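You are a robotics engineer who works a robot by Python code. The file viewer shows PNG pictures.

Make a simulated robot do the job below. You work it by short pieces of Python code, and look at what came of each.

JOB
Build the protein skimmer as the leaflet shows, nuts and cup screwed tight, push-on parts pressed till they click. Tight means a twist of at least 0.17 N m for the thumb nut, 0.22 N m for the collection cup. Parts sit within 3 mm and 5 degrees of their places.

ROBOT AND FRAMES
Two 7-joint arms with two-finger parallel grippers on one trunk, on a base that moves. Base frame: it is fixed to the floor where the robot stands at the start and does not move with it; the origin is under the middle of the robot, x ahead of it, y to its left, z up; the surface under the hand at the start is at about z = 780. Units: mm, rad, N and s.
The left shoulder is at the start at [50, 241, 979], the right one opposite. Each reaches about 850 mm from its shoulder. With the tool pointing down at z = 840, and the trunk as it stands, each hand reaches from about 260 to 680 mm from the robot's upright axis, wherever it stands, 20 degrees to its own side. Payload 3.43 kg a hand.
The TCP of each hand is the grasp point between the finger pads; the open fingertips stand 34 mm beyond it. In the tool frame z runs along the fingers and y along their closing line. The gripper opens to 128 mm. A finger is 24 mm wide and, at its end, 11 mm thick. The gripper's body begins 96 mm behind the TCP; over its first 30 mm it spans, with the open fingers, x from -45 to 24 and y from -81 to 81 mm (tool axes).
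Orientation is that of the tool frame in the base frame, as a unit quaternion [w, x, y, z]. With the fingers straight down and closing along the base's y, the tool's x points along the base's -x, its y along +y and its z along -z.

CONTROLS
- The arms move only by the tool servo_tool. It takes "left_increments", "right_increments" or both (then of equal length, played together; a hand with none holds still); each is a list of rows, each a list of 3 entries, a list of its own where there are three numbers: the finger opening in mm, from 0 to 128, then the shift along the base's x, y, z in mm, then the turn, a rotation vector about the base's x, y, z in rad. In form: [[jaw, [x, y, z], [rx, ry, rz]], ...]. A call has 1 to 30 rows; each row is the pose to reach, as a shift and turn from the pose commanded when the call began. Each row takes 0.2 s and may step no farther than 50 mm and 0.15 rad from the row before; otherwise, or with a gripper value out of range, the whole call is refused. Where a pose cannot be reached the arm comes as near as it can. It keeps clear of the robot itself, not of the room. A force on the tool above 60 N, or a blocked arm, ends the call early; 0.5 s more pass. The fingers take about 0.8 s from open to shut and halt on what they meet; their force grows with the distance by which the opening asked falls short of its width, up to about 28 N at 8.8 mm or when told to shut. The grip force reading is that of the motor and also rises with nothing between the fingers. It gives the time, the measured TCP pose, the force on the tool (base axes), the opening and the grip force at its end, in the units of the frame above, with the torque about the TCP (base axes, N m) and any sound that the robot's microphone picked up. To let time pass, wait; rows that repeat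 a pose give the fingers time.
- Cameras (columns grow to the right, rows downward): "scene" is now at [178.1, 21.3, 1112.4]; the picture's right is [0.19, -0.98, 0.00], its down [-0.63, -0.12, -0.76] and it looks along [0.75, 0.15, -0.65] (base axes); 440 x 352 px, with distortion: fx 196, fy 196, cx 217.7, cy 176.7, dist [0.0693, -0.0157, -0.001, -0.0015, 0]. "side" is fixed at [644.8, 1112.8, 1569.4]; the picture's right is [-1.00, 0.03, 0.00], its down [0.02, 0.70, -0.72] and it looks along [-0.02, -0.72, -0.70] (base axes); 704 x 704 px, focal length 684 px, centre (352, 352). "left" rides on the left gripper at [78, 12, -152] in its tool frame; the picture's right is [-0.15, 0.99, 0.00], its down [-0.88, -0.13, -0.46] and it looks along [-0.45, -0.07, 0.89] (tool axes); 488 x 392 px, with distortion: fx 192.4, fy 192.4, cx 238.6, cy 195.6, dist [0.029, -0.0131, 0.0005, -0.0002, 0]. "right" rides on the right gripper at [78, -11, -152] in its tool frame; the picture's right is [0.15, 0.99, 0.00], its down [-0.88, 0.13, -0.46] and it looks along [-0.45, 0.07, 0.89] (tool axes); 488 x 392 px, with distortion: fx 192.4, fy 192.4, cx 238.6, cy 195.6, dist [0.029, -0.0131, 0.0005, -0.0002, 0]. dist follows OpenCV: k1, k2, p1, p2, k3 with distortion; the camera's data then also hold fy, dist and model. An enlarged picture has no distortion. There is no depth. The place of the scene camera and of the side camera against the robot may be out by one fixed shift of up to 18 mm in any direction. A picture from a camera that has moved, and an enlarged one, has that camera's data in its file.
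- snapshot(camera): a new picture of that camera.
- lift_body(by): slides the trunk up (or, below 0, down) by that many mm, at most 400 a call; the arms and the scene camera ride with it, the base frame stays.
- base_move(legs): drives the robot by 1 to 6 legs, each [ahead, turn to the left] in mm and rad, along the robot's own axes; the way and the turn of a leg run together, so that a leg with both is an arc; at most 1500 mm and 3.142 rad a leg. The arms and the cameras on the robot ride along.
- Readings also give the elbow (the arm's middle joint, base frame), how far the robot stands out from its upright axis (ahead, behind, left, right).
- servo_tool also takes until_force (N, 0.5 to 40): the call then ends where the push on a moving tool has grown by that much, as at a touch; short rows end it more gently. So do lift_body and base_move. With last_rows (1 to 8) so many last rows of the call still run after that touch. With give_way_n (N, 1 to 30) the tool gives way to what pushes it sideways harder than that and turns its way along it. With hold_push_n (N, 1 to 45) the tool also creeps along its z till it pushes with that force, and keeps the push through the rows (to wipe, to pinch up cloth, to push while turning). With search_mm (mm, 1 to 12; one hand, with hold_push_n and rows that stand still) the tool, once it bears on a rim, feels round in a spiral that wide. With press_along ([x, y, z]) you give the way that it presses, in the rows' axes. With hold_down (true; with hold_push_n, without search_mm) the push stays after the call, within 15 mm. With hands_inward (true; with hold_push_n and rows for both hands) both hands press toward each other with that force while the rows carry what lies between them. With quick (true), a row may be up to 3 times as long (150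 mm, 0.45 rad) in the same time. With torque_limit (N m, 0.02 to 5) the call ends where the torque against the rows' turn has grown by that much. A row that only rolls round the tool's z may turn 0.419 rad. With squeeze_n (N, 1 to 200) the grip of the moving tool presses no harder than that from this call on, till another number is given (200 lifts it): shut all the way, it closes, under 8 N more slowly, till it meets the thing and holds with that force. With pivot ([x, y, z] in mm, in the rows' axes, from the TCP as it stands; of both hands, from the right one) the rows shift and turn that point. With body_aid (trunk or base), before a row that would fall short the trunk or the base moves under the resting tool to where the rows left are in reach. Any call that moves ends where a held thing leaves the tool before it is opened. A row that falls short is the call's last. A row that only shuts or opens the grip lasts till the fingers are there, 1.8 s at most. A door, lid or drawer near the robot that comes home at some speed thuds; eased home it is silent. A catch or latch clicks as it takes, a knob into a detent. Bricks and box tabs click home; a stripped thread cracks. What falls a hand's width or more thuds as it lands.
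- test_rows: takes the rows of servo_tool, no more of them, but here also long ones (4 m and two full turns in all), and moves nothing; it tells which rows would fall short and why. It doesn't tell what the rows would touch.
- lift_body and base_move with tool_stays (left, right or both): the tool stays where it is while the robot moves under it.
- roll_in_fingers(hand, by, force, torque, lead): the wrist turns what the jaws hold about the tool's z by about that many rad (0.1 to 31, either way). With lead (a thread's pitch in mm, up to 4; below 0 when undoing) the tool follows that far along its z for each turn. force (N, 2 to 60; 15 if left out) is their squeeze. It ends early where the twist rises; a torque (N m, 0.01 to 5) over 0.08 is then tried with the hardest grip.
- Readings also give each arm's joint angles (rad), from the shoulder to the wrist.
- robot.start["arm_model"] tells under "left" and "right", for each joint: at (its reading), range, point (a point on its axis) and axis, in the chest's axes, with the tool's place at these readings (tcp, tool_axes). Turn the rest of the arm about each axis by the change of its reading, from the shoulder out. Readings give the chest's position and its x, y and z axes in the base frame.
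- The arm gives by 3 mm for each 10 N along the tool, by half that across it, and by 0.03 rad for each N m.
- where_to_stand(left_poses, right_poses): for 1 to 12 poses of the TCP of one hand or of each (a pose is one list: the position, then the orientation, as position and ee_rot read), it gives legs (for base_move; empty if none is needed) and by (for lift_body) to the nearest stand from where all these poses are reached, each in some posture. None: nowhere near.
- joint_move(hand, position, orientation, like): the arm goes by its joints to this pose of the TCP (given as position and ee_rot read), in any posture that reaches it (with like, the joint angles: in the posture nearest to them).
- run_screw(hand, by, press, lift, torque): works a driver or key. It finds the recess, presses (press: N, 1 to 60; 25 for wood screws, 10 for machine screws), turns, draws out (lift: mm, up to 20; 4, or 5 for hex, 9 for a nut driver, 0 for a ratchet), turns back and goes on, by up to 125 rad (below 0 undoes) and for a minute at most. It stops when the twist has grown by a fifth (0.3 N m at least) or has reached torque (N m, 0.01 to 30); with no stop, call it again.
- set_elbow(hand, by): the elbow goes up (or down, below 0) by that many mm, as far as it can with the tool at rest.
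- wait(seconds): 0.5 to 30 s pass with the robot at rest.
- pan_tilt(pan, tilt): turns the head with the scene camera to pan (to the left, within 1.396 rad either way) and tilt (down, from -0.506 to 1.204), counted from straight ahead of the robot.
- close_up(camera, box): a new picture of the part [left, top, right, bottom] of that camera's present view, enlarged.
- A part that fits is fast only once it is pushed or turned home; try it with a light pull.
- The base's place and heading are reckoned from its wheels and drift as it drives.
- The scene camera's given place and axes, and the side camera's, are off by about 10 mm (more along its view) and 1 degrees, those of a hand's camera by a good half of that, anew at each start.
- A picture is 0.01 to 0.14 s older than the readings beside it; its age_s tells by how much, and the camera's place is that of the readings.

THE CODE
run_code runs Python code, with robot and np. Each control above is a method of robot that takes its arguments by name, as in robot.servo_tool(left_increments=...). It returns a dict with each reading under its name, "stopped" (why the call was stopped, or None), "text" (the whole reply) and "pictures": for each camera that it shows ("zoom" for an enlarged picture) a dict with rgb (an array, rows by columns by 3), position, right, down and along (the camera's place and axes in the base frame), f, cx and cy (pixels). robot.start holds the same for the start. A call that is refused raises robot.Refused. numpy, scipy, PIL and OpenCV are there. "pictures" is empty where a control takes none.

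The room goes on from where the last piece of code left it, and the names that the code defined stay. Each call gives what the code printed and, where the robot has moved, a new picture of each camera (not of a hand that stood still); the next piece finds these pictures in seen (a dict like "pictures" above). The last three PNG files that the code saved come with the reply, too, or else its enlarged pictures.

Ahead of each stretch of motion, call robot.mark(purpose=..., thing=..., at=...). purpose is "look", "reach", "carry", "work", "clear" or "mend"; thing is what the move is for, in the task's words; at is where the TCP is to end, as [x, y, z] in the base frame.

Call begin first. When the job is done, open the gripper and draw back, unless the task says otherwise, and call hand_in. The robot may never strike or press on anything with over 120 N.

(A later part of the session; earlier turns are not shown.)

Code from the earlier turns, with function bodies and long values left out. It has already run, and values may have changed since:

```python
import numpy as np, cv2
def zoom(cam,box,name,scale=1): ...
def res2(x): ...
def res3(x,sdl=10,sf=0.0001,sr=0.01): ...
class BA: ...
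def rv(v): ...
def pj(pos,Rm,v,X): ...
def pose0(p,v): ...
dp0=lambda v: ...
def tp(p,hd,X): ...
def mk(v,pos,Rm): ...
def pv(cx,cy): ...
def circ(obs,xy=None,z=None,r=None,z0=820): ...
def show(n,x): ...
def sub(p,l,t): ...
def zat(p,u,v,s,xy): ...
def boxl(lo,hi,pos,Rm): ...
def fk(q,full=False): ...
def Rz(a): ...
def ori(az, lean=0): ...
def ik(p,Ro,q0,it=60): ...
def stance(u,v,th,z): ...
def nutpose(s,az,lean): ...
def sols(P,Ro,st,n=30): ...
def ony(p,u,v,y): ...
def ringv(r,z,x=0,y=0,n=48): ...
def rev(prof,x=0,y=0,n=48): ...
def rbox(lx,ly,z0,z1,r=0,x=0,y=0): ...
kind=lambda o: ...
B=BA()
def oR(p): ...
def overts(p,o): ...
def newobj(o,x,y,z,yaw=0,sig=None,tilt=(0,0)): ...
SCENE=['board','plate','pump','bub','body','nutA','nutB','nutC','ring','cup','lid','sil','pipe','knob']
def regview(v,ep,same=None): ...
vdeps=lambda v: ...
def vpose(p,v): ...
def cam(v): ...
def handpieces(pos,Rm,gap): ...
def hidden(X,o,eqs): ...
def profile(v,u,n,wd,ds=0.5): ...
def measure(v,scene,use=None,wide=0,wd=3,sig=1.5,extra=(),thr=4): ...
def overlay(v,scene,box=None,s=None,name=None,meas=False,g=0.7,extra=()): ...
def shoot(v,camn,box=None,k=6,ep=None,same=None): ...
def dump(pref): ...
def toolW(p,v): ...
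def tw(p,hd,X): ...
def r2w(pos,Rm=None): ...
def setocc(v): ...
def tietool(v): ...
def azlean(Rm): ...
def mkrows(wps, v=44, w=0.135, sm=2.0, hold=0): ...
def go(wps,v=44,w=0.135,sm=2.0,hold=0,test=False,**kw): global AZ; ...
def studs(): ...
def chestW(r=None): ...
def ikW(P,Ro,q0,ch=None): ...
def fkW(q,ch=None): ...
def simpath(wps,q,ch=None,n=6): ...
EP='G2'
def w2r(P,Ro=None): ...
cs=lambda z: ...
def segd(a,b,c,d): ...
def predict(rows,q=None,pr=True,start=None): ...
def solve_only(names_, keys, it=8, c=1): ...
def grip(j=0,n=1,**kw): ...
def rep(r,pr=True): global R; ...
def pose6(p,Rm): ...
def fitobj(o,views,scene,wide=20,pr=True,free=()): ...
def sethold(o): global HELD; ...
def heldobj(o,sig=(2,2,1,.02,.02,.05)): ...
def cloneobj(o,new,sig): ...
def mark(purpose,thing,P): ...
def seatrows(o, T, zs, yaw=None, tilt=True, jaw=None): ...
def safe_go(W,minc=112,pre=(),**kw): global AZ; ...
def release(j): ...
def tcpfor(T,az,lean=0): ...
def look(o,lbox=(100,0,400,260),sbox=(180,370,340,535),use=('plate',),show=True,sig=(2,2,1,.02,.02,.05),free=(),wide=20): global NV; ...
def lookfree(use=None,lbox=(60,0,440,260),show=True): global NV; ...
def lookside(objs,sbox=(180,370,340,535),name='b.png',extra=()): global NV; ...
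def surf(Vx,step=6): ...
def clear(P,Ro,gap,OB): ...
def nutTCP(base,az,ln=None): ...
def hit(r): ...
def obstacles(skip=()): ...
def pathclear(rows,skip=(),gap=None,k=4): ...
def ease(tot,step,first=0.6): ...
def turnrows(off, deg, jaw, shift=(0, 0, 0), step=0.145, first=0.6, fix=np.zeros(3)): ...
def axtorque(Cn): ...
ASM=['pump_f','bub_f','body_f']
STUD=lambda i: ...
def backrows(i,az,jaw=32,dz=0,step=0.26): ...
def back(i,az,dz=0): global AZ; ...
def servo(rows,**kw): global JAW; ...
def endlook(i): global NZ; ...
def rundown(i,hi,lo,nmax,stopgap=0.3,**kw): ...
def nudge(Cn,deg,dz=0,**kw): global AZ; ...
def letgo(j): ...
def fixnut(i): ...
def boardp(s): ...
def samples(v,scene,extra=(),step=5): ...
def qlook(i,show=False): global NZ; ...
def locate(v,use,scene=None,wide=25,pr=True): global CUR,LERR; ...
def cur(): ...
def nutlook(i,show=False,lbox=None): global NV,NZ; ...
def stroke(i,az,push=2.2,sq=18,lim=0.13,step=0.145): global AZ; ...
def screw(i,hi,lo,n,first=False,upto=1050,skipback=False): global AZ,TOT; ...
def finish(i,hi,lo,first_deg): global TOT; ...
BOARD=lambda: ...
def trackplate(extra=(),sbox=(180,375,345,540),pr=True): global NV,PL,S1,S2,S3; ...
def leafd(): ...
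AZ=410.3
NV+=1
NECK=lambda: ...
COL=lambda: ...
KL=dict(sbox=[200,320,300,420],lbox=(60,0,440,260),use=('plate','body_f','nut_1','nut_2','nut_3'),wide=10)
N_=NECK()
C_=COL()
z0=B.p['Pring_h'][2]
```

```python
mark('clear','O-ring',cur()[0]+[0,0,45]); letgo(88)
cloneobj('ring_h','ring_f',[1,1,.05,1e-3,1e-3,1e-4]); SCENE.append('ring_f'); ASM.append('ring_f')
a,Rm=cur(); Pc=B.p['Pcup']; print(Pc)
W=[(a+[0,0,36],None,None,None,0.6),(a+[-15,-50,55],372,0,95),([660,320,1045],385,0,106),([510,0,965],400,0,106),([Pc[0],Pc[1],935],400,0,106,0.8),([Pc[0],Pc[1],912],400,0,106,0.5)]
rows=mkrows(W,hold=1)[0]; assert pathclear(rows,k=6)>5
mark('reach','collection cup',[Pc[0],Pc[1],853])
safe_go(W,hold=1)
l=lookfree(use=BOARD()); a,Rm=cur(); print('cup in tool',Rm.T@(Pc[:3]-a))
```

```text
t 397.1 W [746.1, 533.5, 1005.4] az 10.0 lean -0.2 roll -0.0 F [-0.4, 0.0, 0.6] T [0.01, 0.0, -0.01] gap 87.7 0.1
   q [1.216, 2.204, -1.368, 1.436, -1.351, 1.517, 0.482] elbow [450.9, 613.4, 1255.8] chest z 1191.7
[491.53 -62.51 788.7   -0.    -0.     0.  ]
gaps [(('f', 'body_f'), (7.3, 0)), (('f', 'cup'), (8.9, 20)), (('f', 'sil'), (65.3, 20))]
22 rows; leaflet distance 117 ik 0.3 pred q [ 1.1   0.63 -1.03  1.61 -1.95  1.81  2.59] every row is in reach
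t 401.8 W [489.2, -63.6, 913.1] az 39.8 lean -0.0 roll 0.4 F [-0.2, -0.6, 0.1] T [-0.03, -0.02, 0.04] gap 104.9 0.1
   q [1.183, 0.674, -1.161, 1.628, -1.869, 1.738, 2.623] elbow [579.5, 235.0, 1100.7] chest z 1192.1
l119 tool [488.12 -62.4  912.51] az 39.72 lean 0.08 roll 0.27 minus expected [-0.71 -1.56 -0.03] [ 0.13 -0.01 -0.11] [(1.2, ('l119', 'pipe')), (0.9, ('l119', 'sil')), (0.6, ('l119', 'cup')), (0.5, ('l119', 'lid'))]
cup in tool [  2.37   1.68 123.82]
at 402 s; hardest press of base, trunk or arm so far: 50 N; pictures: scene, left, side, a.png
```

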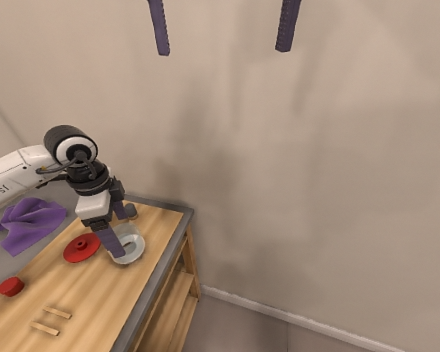

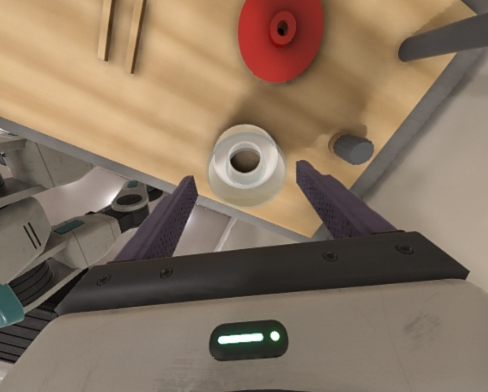

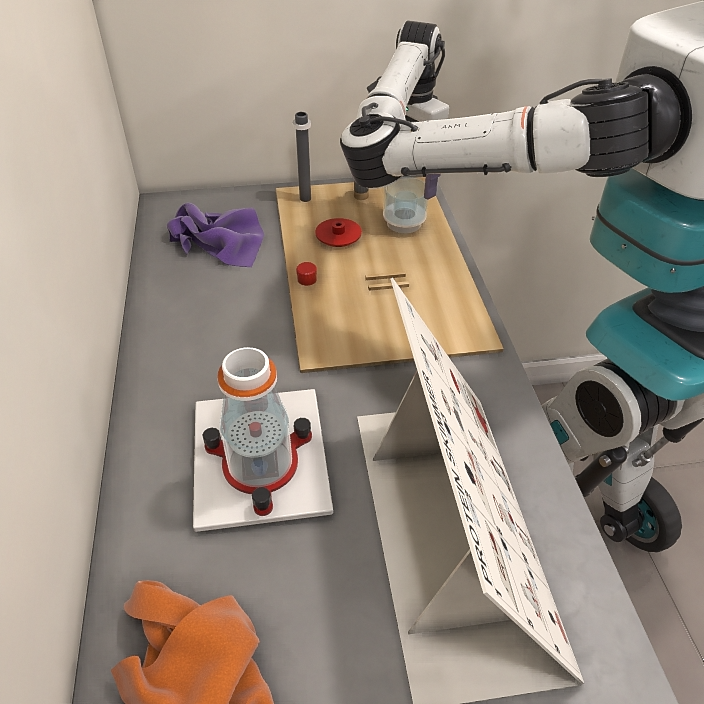

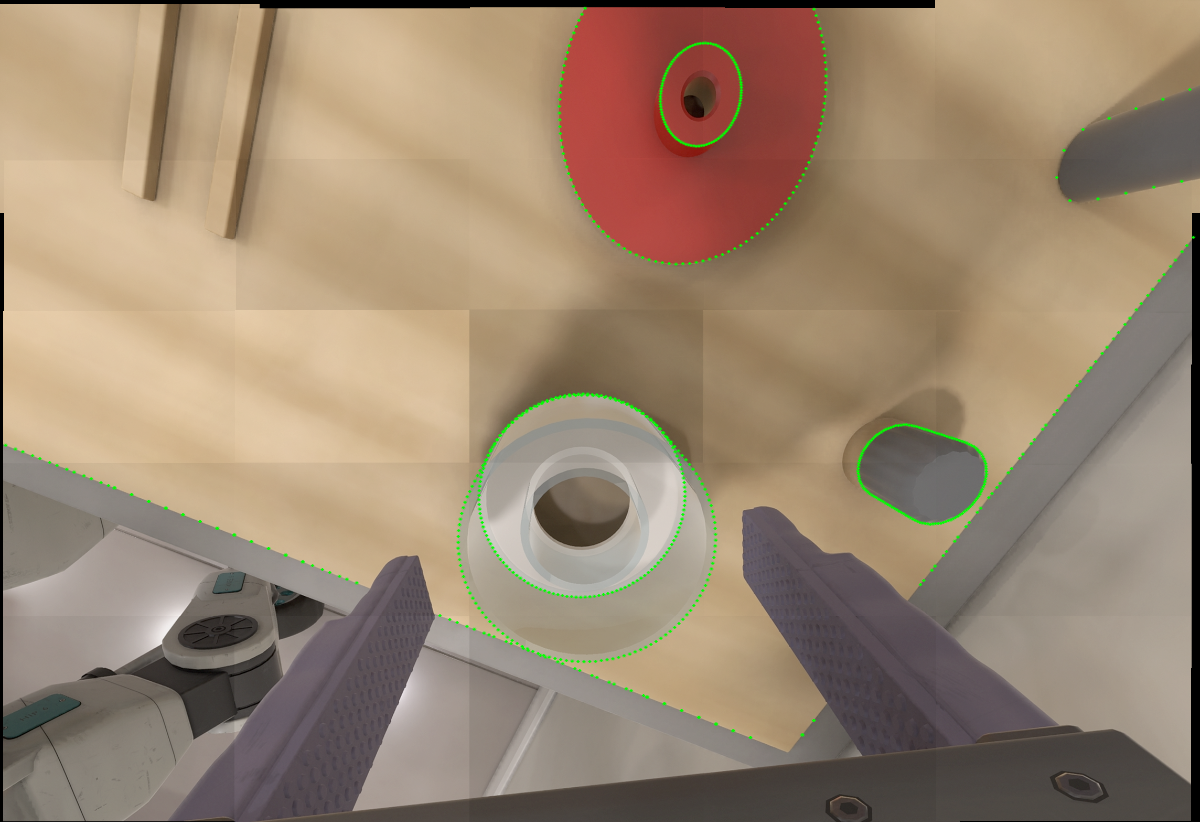

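```python
LCUP=l
go([([Pc[0],Pc[1],895],400,0,None),([Pc[0],Pc[1],851],400,0,100)],v=22,hold=1)
l=lookfree(use=BOARD()); a,Rm=cur(); h=Rm.T@(Pc[:3]-a); print('cup in tool',h)
```

```text
t 403.1 W [493.4, -62.3, 851.8] az 40.1 lean -0.3 roll 0.0 F [0.1, 0.0, 0.0] T [-0.02, 0.03, 0.0] gap 101.1 0.0
   q [1.086, 0.668, -1.203, 1.571, -1.944, 1.614, 2.585] elbow [572.1, 237.0, 1080.5] chest z 1192.1
l120 tool [492.27 -61.65 850.7 ] az 40.00 lean -0.22 roll 0.02 minus expected [-0.44 -1.59 -0.42] [ 0.02 -0.02 -0.08] [(1.1, ('l120', 'sil')), (0.8, ('l120', 'lid')), (0.6, ('l120', 'cup')), (0.2, ('l120', 'board'))]
cup in tool [-0.88  0.16 62.  ]
at 403 s; hardest press of base, trunk or arm so far: 50 N; pictures: scene, left, side, a.png
```

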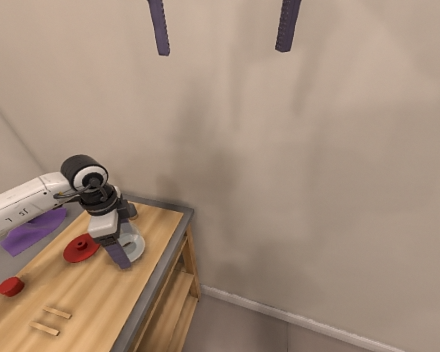

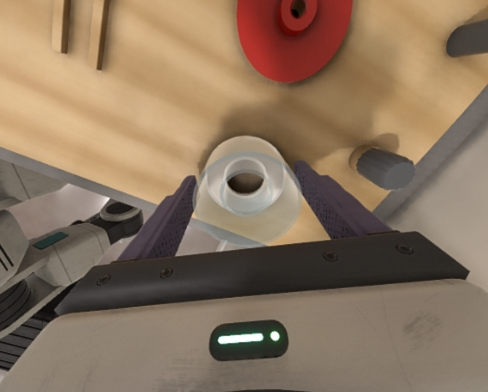

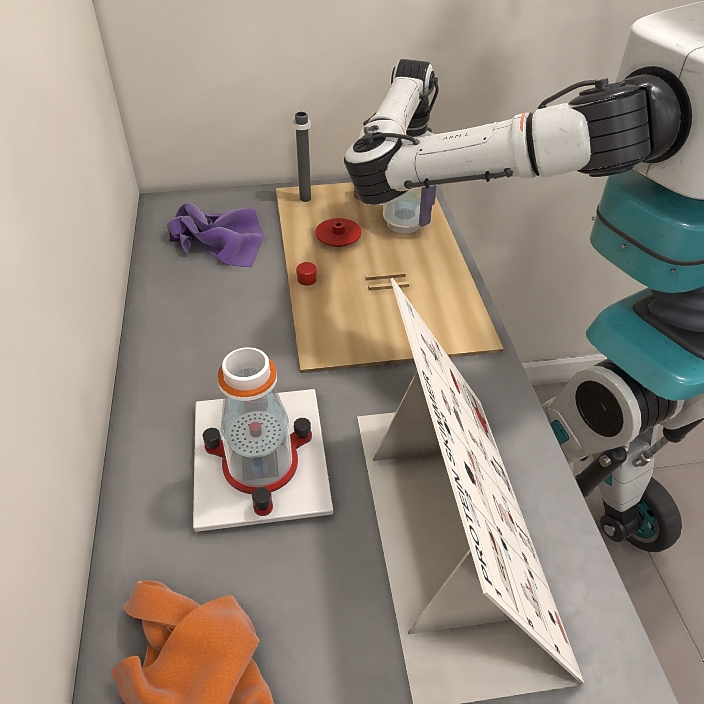

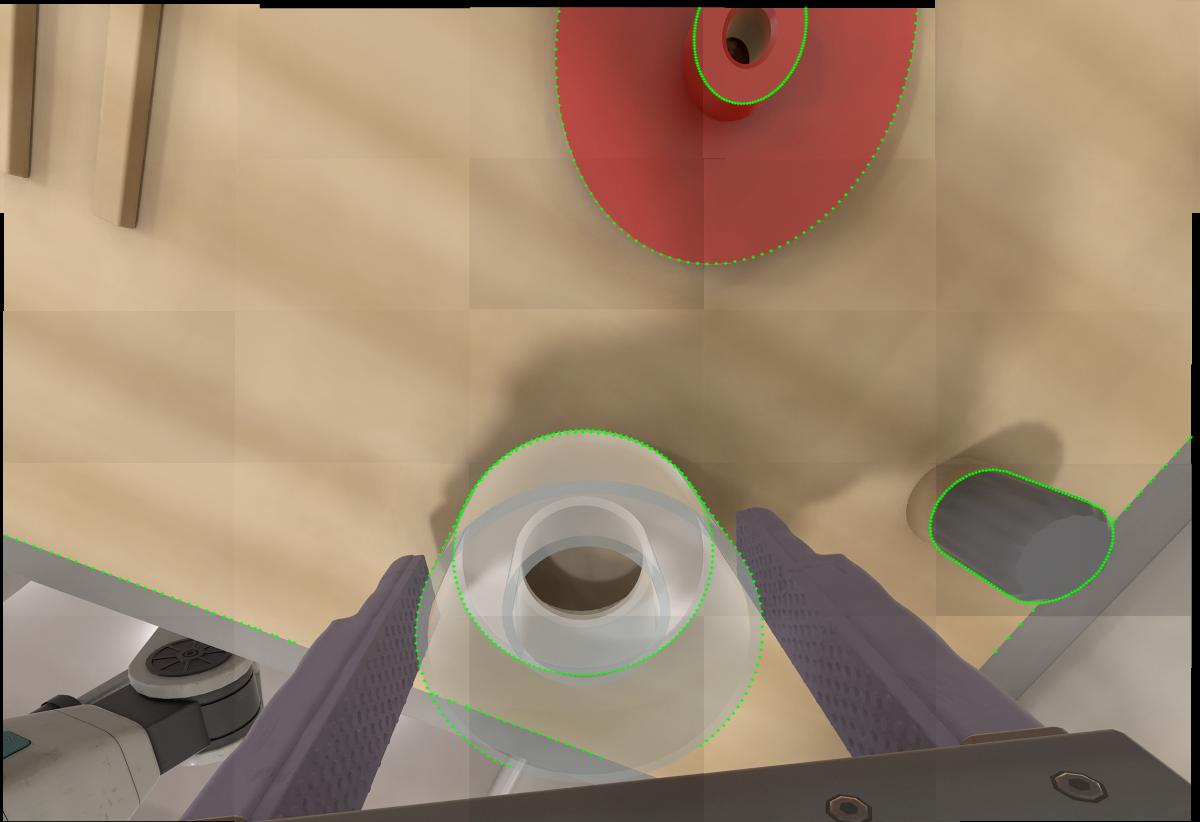

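```python
grip(0,2,squeeze_n=20)
SCENE.remove('cup'); cloneobj('cup','cup_h',[3,3,.1,.002,.002,1e-4])
NV+=1; l='l%d'%NV; shoot(l,'left',(60,0,440,260)); locate(l,BOARD(),SCENE+['cup_h'])
fitobj('cup_h',[l],SCENE,wide=6); sethold('cup_h'); overlay(l,SCENE+['cup_h'],box='cup_h',name='a.png')
a,Rm=cur(); 
for az in (480,):
    T=tcpfor(NECK()+[0,0,6],az)
    W=[(a+[0,0,20],None,None,None,0.4),(a+[25,40,150],402,0,None),([620,200,1075],420,0,None),([700,410,1090],455,0,None),(T+[-6,-18,22],az-3,0,None,0.8),(T+[0,0,10],az,0,None,0.4),(T,az,0,None,0.2)]
    rows=mkrows(W,hold=1)[0]; print(len(rows)); q=predict(rows); print(robot.test_rows(left_increments=rows)['text'])
    for lo in (300,240,200,185):
        W2=W+[(T-[0,0,15],az,0,None),(T-[0,0,18],lo,0,None)]
        r2=mkrows(W2)[0]; r2=r2[::-3][::-1]; print(lo,len(r2),robot.test_rows(left_increments=r2)['text'])
```

```text
t 404.7 W [493.5, -62.1, 851.8] az 40.1 lean -0.3 roll 0.0 F [-1.2, 0.0, 0.4] T [0.0, 0.04, -0.02] gap 87.9 16.7
   q [1.086, 0.67, -1.203, 1.571, -1.944, 1.614, 2.585] elbow [570.4, 242.3, 1077.9] chest z 1192.1
   >> left_mean force: [-0.1, 0.23, 0.07]
l121 tool [492.34 -61.35 850.7 ] az 40.00 lean -0.21 roll 0.04 minus expected [-0.91 -1.58 -0.4 ] [ 0.02 -0.05 -0.09] [(1.0, ('l121', 'sil')), (0.7, ('l121', 'lid')), (0.2, ('l121', 'board'))]
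cup_h [491.43 -62.11 788.69] [ 0.01 -0.05  0.  ] sd [0.04 0.04 0.05] [(0.5, ('l121', 'cup_h'))]
in tool [-0.97 -0.05 62.02] axis [-0.004, 0.0, -1.0]
25
2 [499. -51. 903.] [ 1.16  0.72 -1.16  1.65 -1.87  1.72  2.61] 0.1 [ 579.  237. 1101.] 202
5 [ 528.   -0. 1006.] [ 1.29  0.88 -1.03  1.78 -1.69  1.91  2.67] 0.2 [ 600.  275. 1143.] 189
8 [ 578.  109. 1045.] [ 1.26  1.25 -0.91  1.96 -1.52  1.95  2.67] 0.3 [ 609.  387. 1170.] 140
11 [ 628.  221. 1077.] [ 1.25  1.64 -0.86  1.98 -1.39  1.92  2.55] 0.3 [ 571.  497. 1207.] 161
14 [ 673.  340. 1086.] [ 1.27  1.99 -0.96  1.87 -1.35  1.84  2.47] 0.3 [ 505.  574. 1237.] 197
17 [ 713.  446. 1089.] [ 1.28  2.14 -1.05  1.65 -1.39  1.82  2.42] 0.2 [ 467.  601. 1246.] 217
20 [ 741.  525. 1081.] [ 1.27  2.18 -1.12  1.41 -1.43  1.79  2.41] 0.1 [ 459.  606. 1248.] 220
23 [ 745.  537. 1064.] [ 1.29  2.18 -1.19  1.38 -1.44  1.75  2.4 ] 0.0 [ 458.  607. 1245.] 214
24 [ 745.  537. 1064.] [ 1.29  2.18 -1.19  1.38 -1.44  1.75  2.4 ] 0.0 [ 458.  607. 1245.] 214
predicted q [ 1.29  2.18 -1.19  1.38 -1.44  1.75  2.4 ] elbow(robot frame) [ 455.  616. 1244.] nearest to leaflet (139, 9, array([ 601.,  425., 1182.]))
every row is in reach
300 16 every row is in reach
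240 19 every row is in reach
200 20 every row is in reach
185 21 every row is in reach
at 405 s; hardest press of base, trunk or arm so far: 50 N; pictures: scene, left, side, a.png
```

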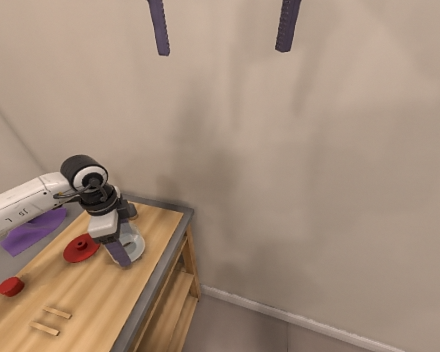

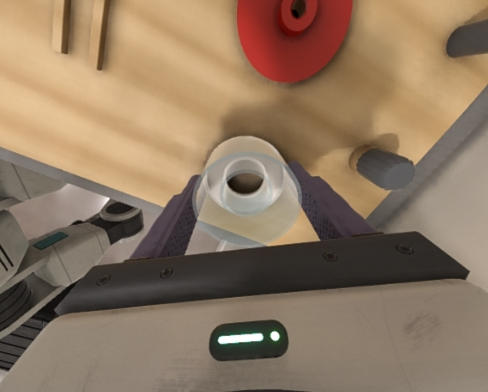

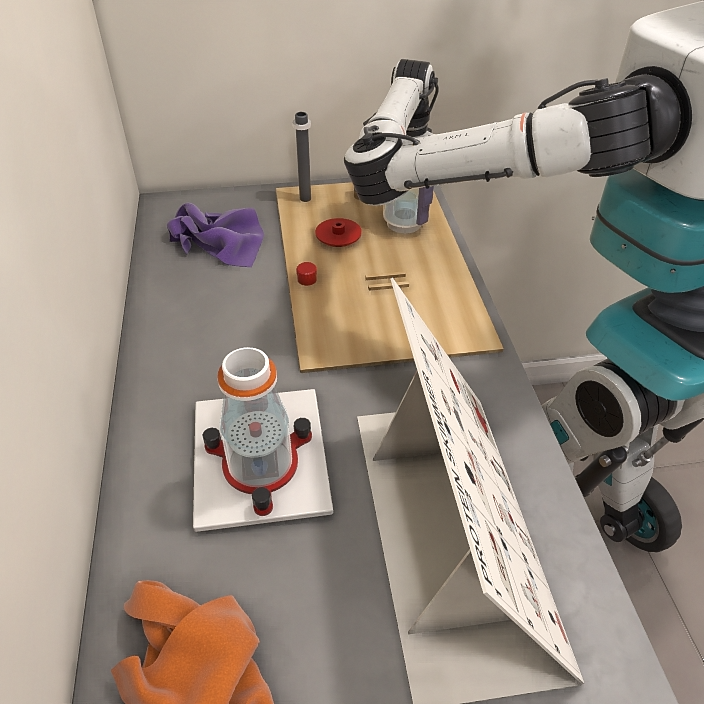

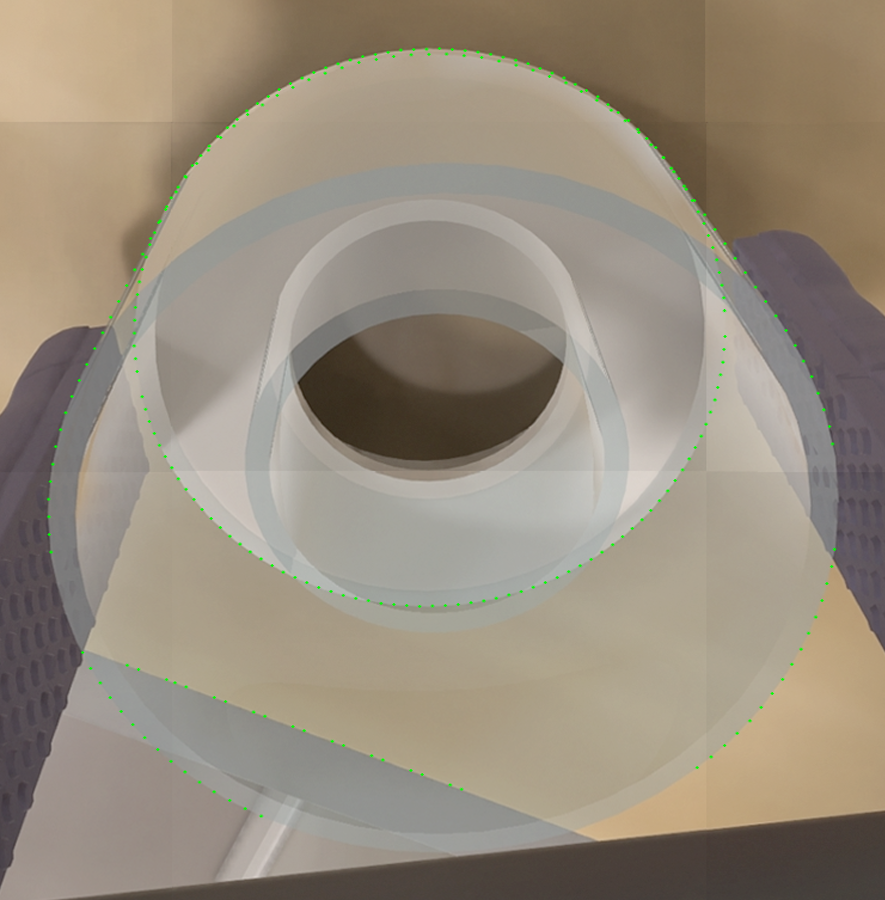

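```python
az=495; T=tcpfor(NECK()+[0,0,6],az)
W=[(a+[0,0,20],None,None,None,0.4),(a+[25,40,160],402,0,None),([620,200,1080],422,0,None),([700,410,1092],465,0,None),(T+[-6,-18,22],az-3,0,None,0.8),(T+[0,0,10],az,0,None,0.4),(T,az,0,None,0.2)]
mark('carry','collection cup',tcpfor(COL()+[0,0,9],az))
safe_go(W,hold=1)
KL=dict(sbox=[185,305,302,422],lbox=(60,0,440,260),use=('plate','body_f','nut_1','nut_2','nut_3'),wide=10)
vs=look('cup_h',sig=(1.5,1.5,.5,.01,.01,1e-4),**KL); print(B.p['Pcup_h'][:3]-NECK())
```

```text
26 rows; leaflet distance 140 ik 0.3 pred q [ 1.29  2.18 -1.19  1.38 -1.44  1.75  2.67] every row is in reach
t 410.0 W [747.1, 533.5, 1063.7] az 135.2 lean -0.2 roll -0.3 F [-0.1, -0.3, -1.6] T [-0.02, -0.03, 0.0] gap 87.9 16.8
   q [1.072, 2.229, -1.18, 1.381, -1.272, 1.609, 2.637] elbow [449.2, 608.3, 1281.0] chest z 1191.3
l122 tool [ 747.06  535.36 1063.52] az 135.05 lean -0.00 roll -0.14 minus expected [ 0.34 -0.65  0.25] [ 0.26  0.07 -0.14] [(0.9, ('l122', 'nut_3')), (0.5, ('l122', 'nut_2')), (0.4, ('l122', 'body_f')), (0.2, ('l122', 'plate'))]
cup_h [ 747.48  534.5  1002.01] [ 0.08  0.48 95.05] sd [0.03 0.04 0.04] [(0.8, ('l122', 'cup_h')), (0.6, ('s122', 'cup_h'))]
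in tool [-0.9  -0.16 61.52] axis [-0.007, 0.002, -1.0]
[ 2.36 -1.86  6.64]
at 410 s; hardest press of base, trunk or arm so far: 50 N; pictures: scene, left, side, a.png, b.png
```

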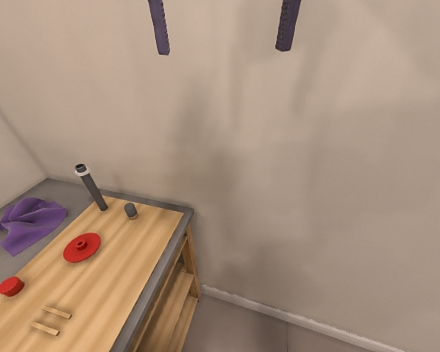

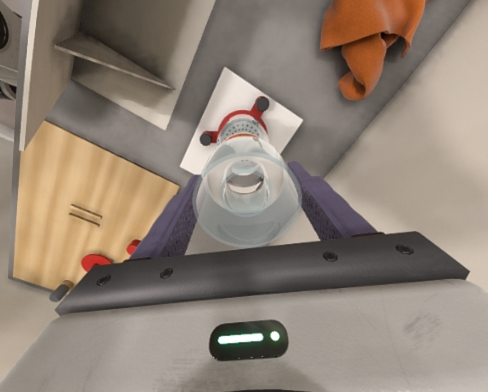

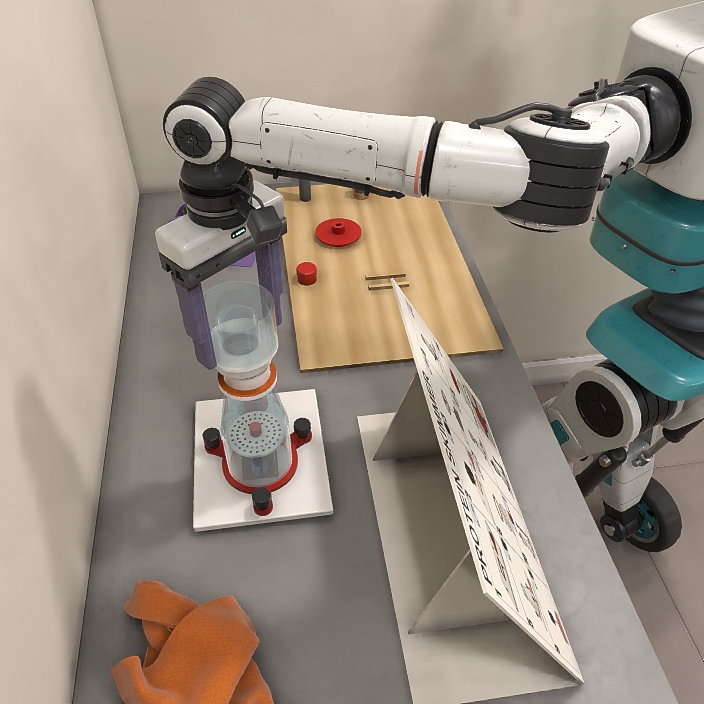

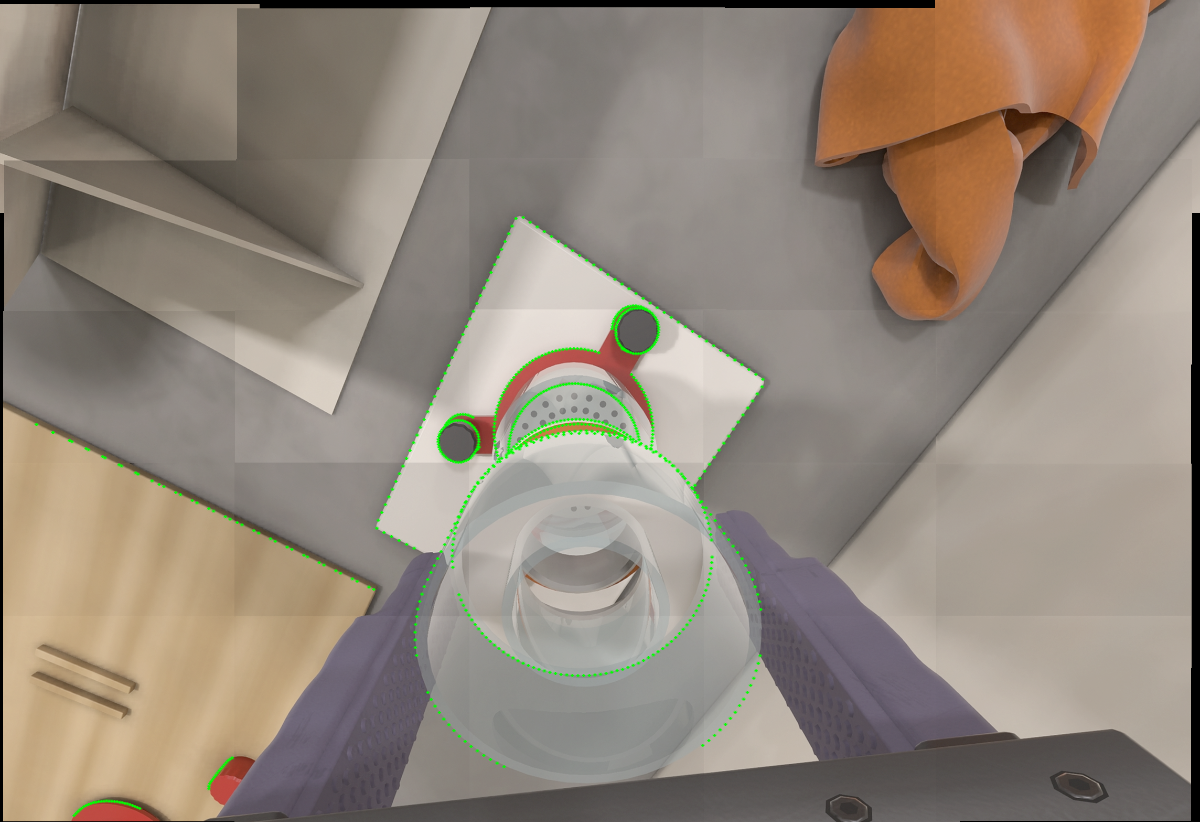

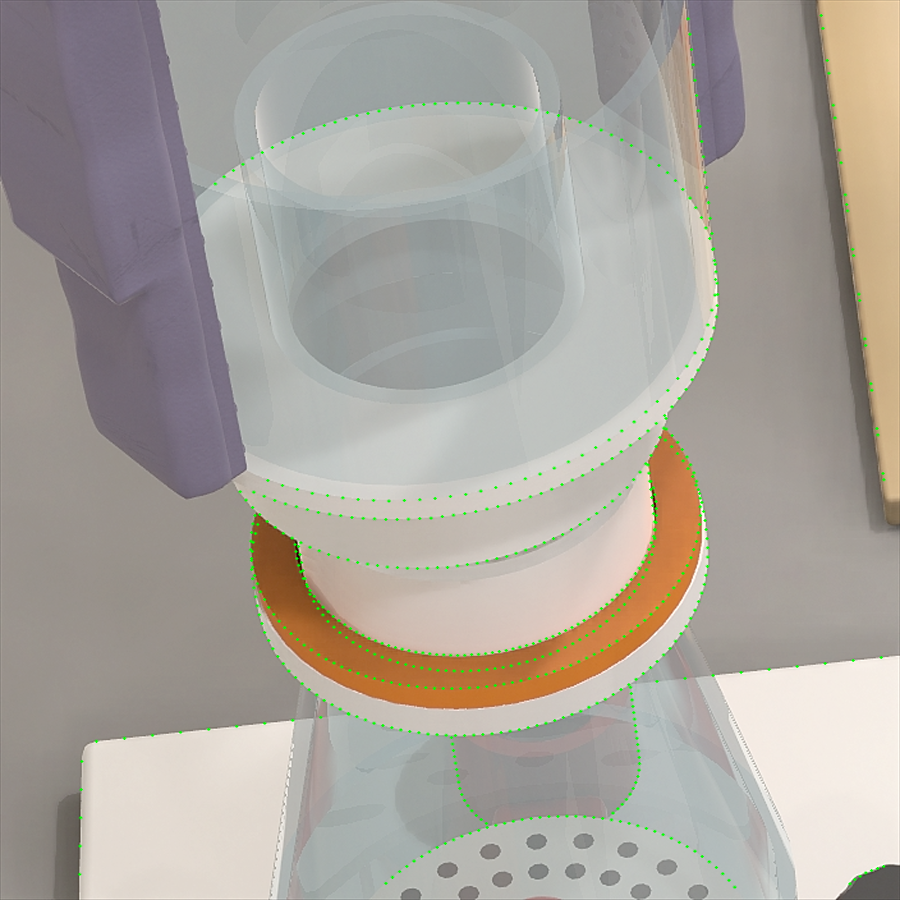

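```python
N_=NECK(); RT=B.p['Pring_f'][2]+4.91
servo(seatrows('cup_h',N_[:2]+[0.2,-0.2],[N_[2]+4,N_[2]+2,N_[2]+0,N_[2]-2,N_[2]-4,N_[2]-6.5,N_[2]-9,N_[2]-11,N_[2]-13,N_[2]-15,N_[2]-17,N_[2]-17]),until_force=8)
vs=look('cup_h',sig=(1.5,1.5,.5,.01,.01,1e-4),**KL); print(B.p['Pcup_h'][:3]-NECK(),'gap to ring',B.p['Pcup_h'][2]-RT)
```

```text
t 412.6 W [744.1, 535.1, 1042.3] az 134.9 lean -0.4 roll 0.0 F [1.9, -1.3, 2.9] T [0.07, 0.22, 0.05] gap 87.9 17.1
   q [1.098, 2.241, -1.253, 1.417, -1.276, 1.548, 2.641] elbow [447.8, 613.3, 1277.7] chest z 1191.4
l123 tool [ 744.12  537.45 1042.85] az 135.02 lean -0.31 roll 0.05 minus expected [ 0.34 -0.72  0.6 ] [0.06 0.02 0.1 ] [(0.9, ('l123', 'nut_3')), (0.6, ('l123', 'body_f')), (0.5, ('l123', 'nut_2')), (0.1, ('l123', 'plate'))]
cup_h [745.08 536.49 980.77] [ 0.05  0.02 95.02] sd [0.03 0.04 0.04] [(0.6, ('l123', 'cup_h')), (0.6, ('s123', 'cup_h'))]
in tool [-1.02 -0.05 62.09] axis [-0.006, 0.0, -1.0]
[ -0.04   0.13 -14.61] gap to ring 2.9623074690997555
at 413 s; hardest press of base, trunk or arm so far: 50 N; pictures: scene, left, side, a.png, b.png
```

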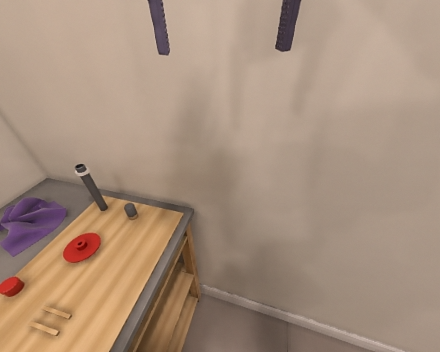

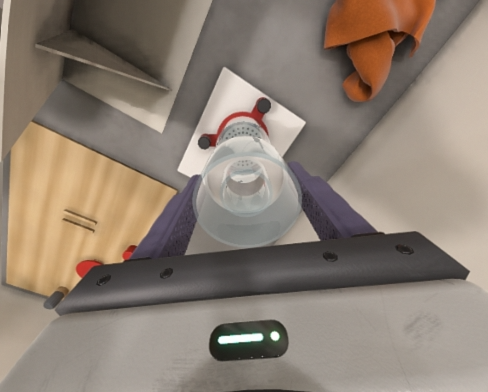

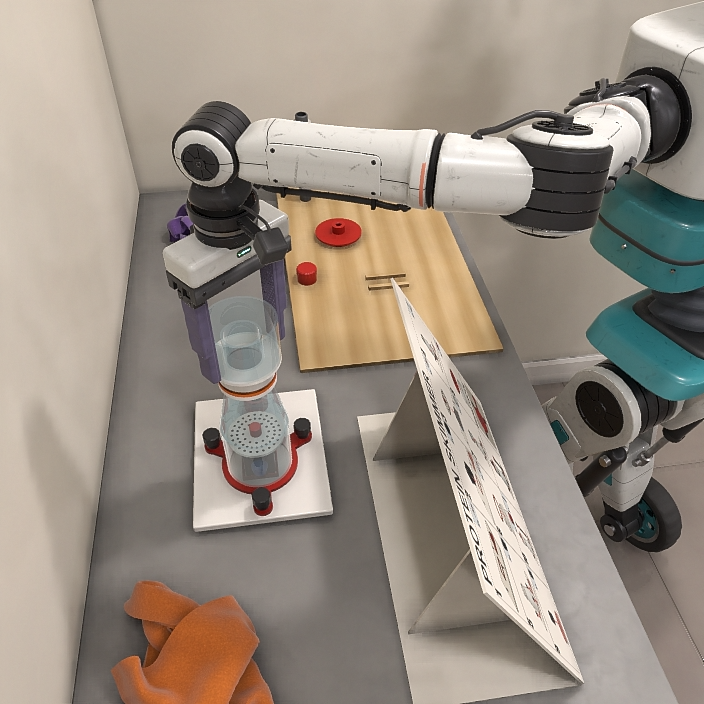

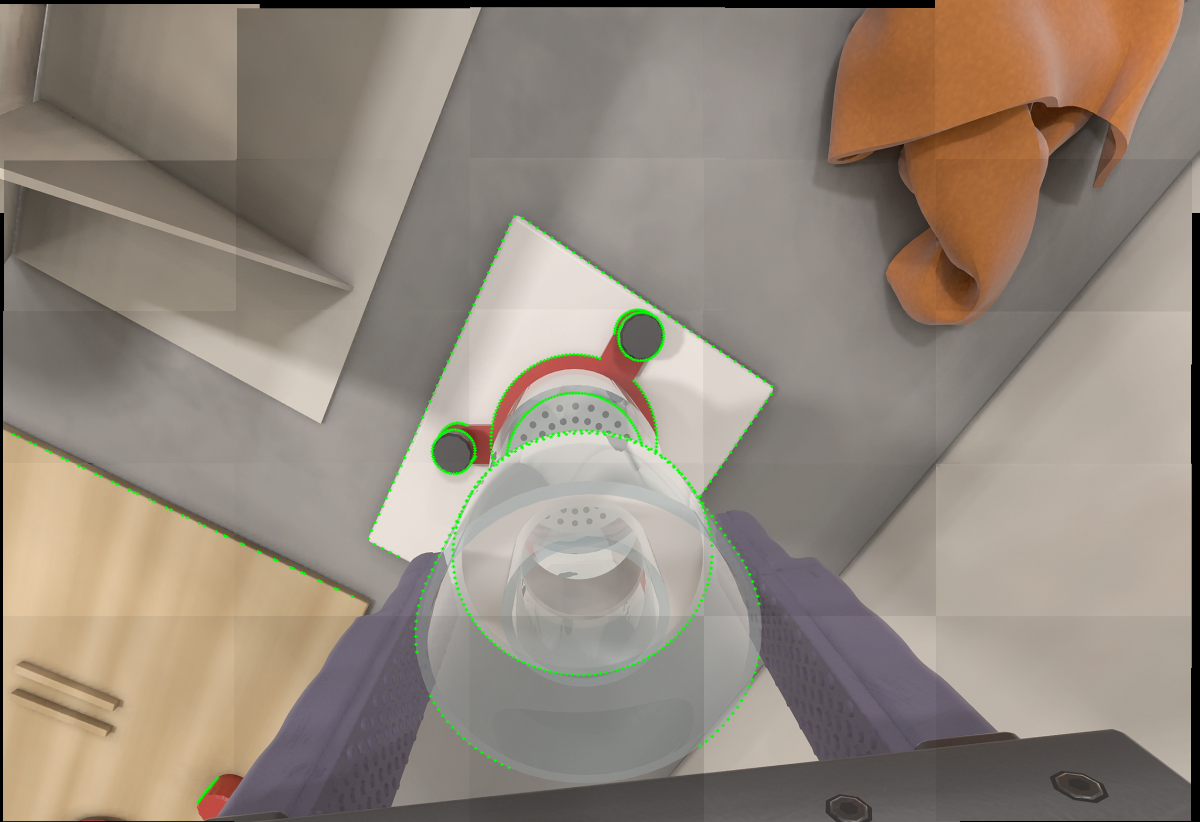

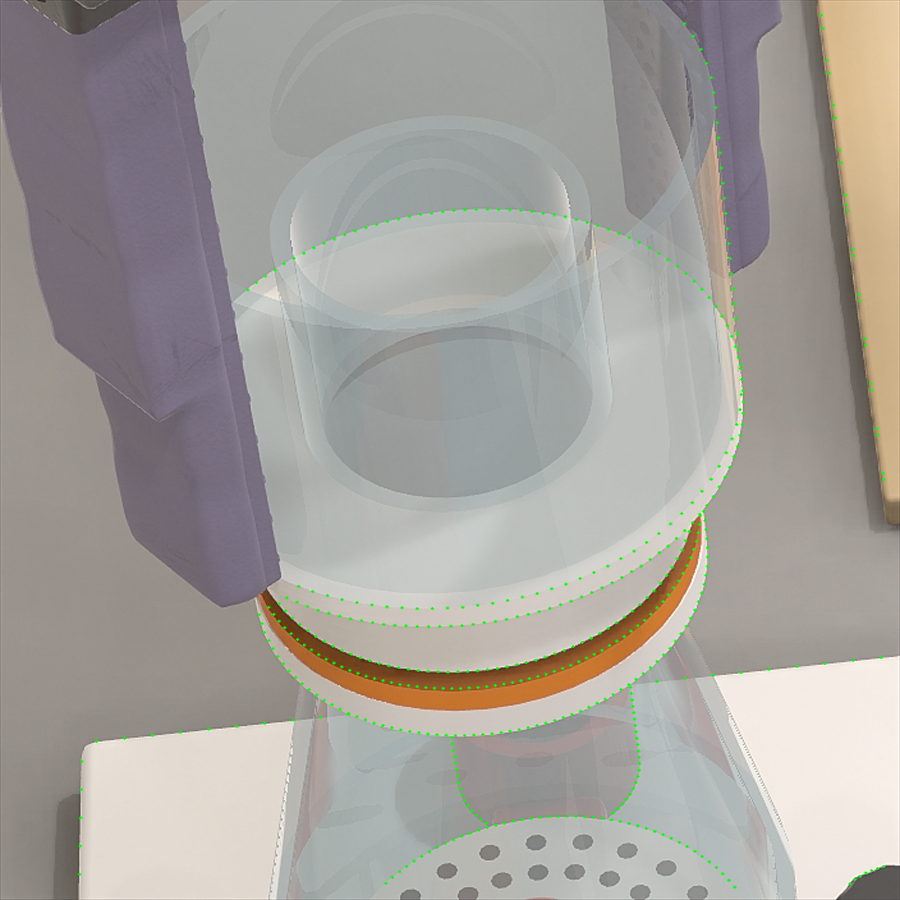

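```python
def cuprows(deg,jaw,shift=(0,0,0),sink=0,step=0.2,off=None):
    a,_=cur(); off=(a-NECK())*[1,1,0] if off is None else off; Rg=Rz(B.p[EP][3]); an=np.radians(deg); out=[]
    for i,t in enumerate(ease(an,step,0.5)):
        s=min(1,(i+1)/3)
        out.append([jaw,(Rg.T@(Rz(an*t)@off-off+np.array(shift)*s+[0,0,-sink*t])).round(2).tolist(),[0,0,round(an*t,4)]])
    return out
def cuplook(show=True):
    s=trackplate(['cup_h'],sbox=(180,375,345,540))
    look('cup_h',sig=(1.5,1.5,1,.01,.01,1e-4),show=show,**KL); print('off',(B.p['Pcup_h'][:3]-NECK())[:2],'gap to ring %.2f'%(B.p['Pcup_h'][2]-RT),'twist %.3f'%axtorque(NECK()))
rows=cuprows(-305,0,[0.4,-0.3,-0.5],sink=1.5); print(len(rows),robot.test_rows(left_increments=rows)['text']); predict(rows,pr=False)
mark('work','collection cup',cur()[0]-[0,0,3])
a0=AZ; r=servo(rows,quick=True,torque_limit=0.15)
a1=azlean(cur()[1])[0]; AZ=a0-((a0-a1)%360); CT=a0-AZ; print('turned',CT); cuplook()
```

```text
28 every row is in reach
predicted q [ 1.38  2.18 -1.27  1.43 -1.49  1.72 -2.64] elbow(robot frame) [ 453.  620. 1228.] nearest to leaflet (197, 27, array([ 455.,  611., 1228.]))
t 416.4 W [747.2, 533.4, 1040.1] az -32.3 lean -0.3 roll 0.2 F [0.4, 0.0, 0.8] T [0.03, -0.03, -0.3] gap 87.9 16.6
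   q [1.286, 2.183, -1.258, 1.403, -1.424, 1.679, -0.251] elbow [455.6, 617.9, 1241.3] chest z 1190.1
   >> stopped in row 17 (left hand): the torque grew by the amount asked; the commanded pose is now the measured one
turned 167.34676204587947
plate [745.6  536.16] 96.77 moved [0.08 0.17] -0.01
l125 tool [ 746.18  535.87 1039.94] az -32.41 lean -0.28 roll 0.03 minus expected [-0.68 -0.1   0.48] [ 0.14 -0.11 -0.06] [(0.8, ('l125', 'body_f')), (0.7, ('l125', 'nut_2')), (0.7, ('l125', 'nut_1')), (0.3, ('l125', 'plate'))]
cup_h [745.15 536.55 978.01] [ -0.01  -0.01 -72.41] sd [0.03 0.03 0.03] [(0.6, ('l125', 'cup_h')), (0.4, ('s125', 'cup_h'))]
in tool [-0.93 -0.05 61.93] axis [-0.005, 0.0, -1.0]
off [-0.05  0.02] gap to ring 0.20 twist -0.300
at 416 s; hardest press of base, trunk or arm so far: 50 N; pictures: scene, left, side, a.png, b.png
```

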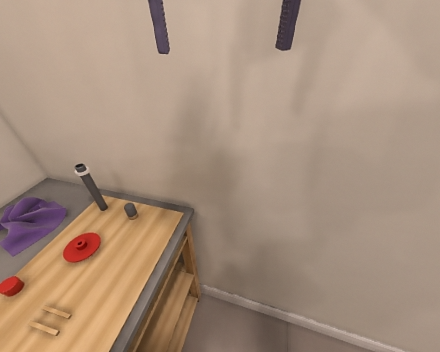

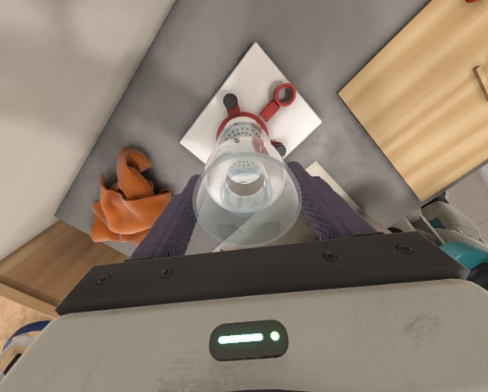

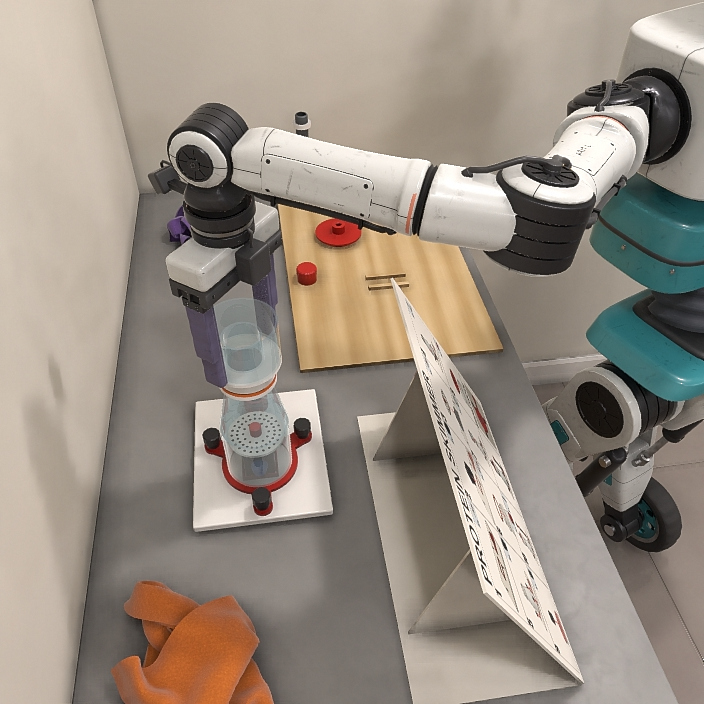

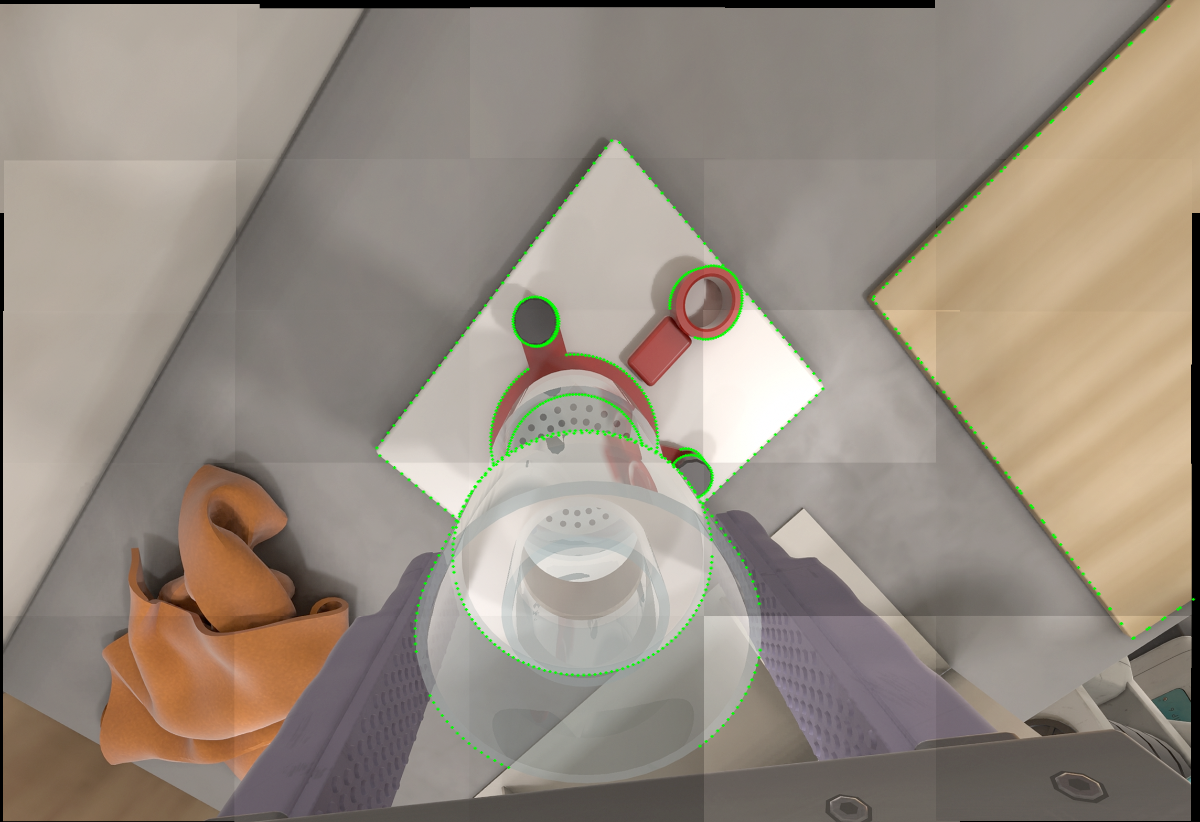

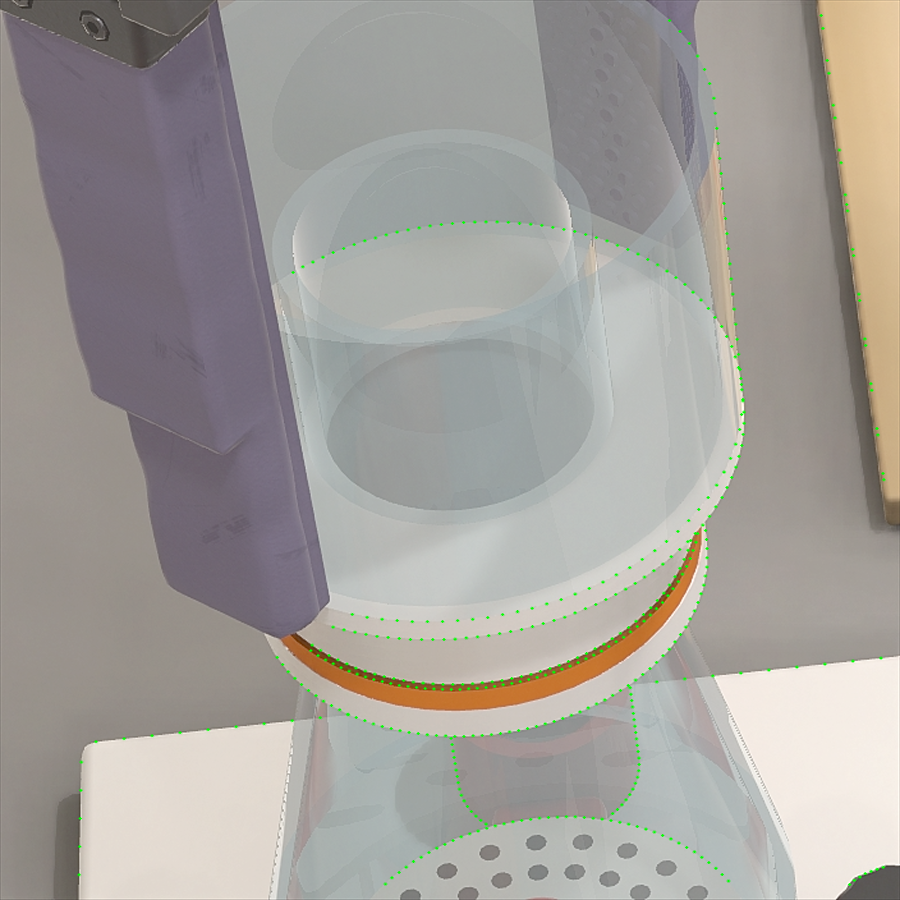

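```python
tq=nudge(NECK(),-3,-1.8)
cuplook(show=False)
```

```text
t 417.0 W [747.2, 533.4, 1040.0] az -33.9 lean -0.2 roll 0.1 F [-2.2, -0.9, 3.1] T [-0.02, 0.02, 0.32] gap 87.9 16.2
   q [1.286, 2.182, -1.26, 1.4, -1.422, 1.677, -0.281] elbow [455.6, 617.9, 1241.3] chest z 1190.6
  az -33.9 twist 0.316 F [-2.2, -0.9, 3.1] T [-0.02, 0.02, 0.32] grip 16.2
plate [745.59 536.16] 96.77 moved [-0.  0.] -0.00
l127 tool [ 746.23  535.64 1039.92] az -34.01 lean -0.32 roll 0.00 minus expected [-0.47  0.24  0.28] [ 0.11  0.05 -0.1 ] [(0.7, ('l127', 'body_f')), (0.6, ('l127', 'nut_1')), (0.5, ('l127', 'nut_2')), (0.4, ('l127', 'plate'))]
cup_h [745.17 536.43 977.86] [  0.02   0.02 -74.01] sd [0.03 0.03 0.03] [(0.5, ('l127', 'cup_h')), (0.5, ('s127', 'cup_h'))]
in tool [-0.98 -0.05 62.06] axis [-0.005, 0.0, -1.0]
off [-0.03 -0.1 ] gap to ring 0.06 twist 0.317
at 417 s; hardest press of base, trunk or arm so far: 50 N; pictures: scene, side, 3386_zoom.png, 3387_zoom.png, 3388_zoom.png
```

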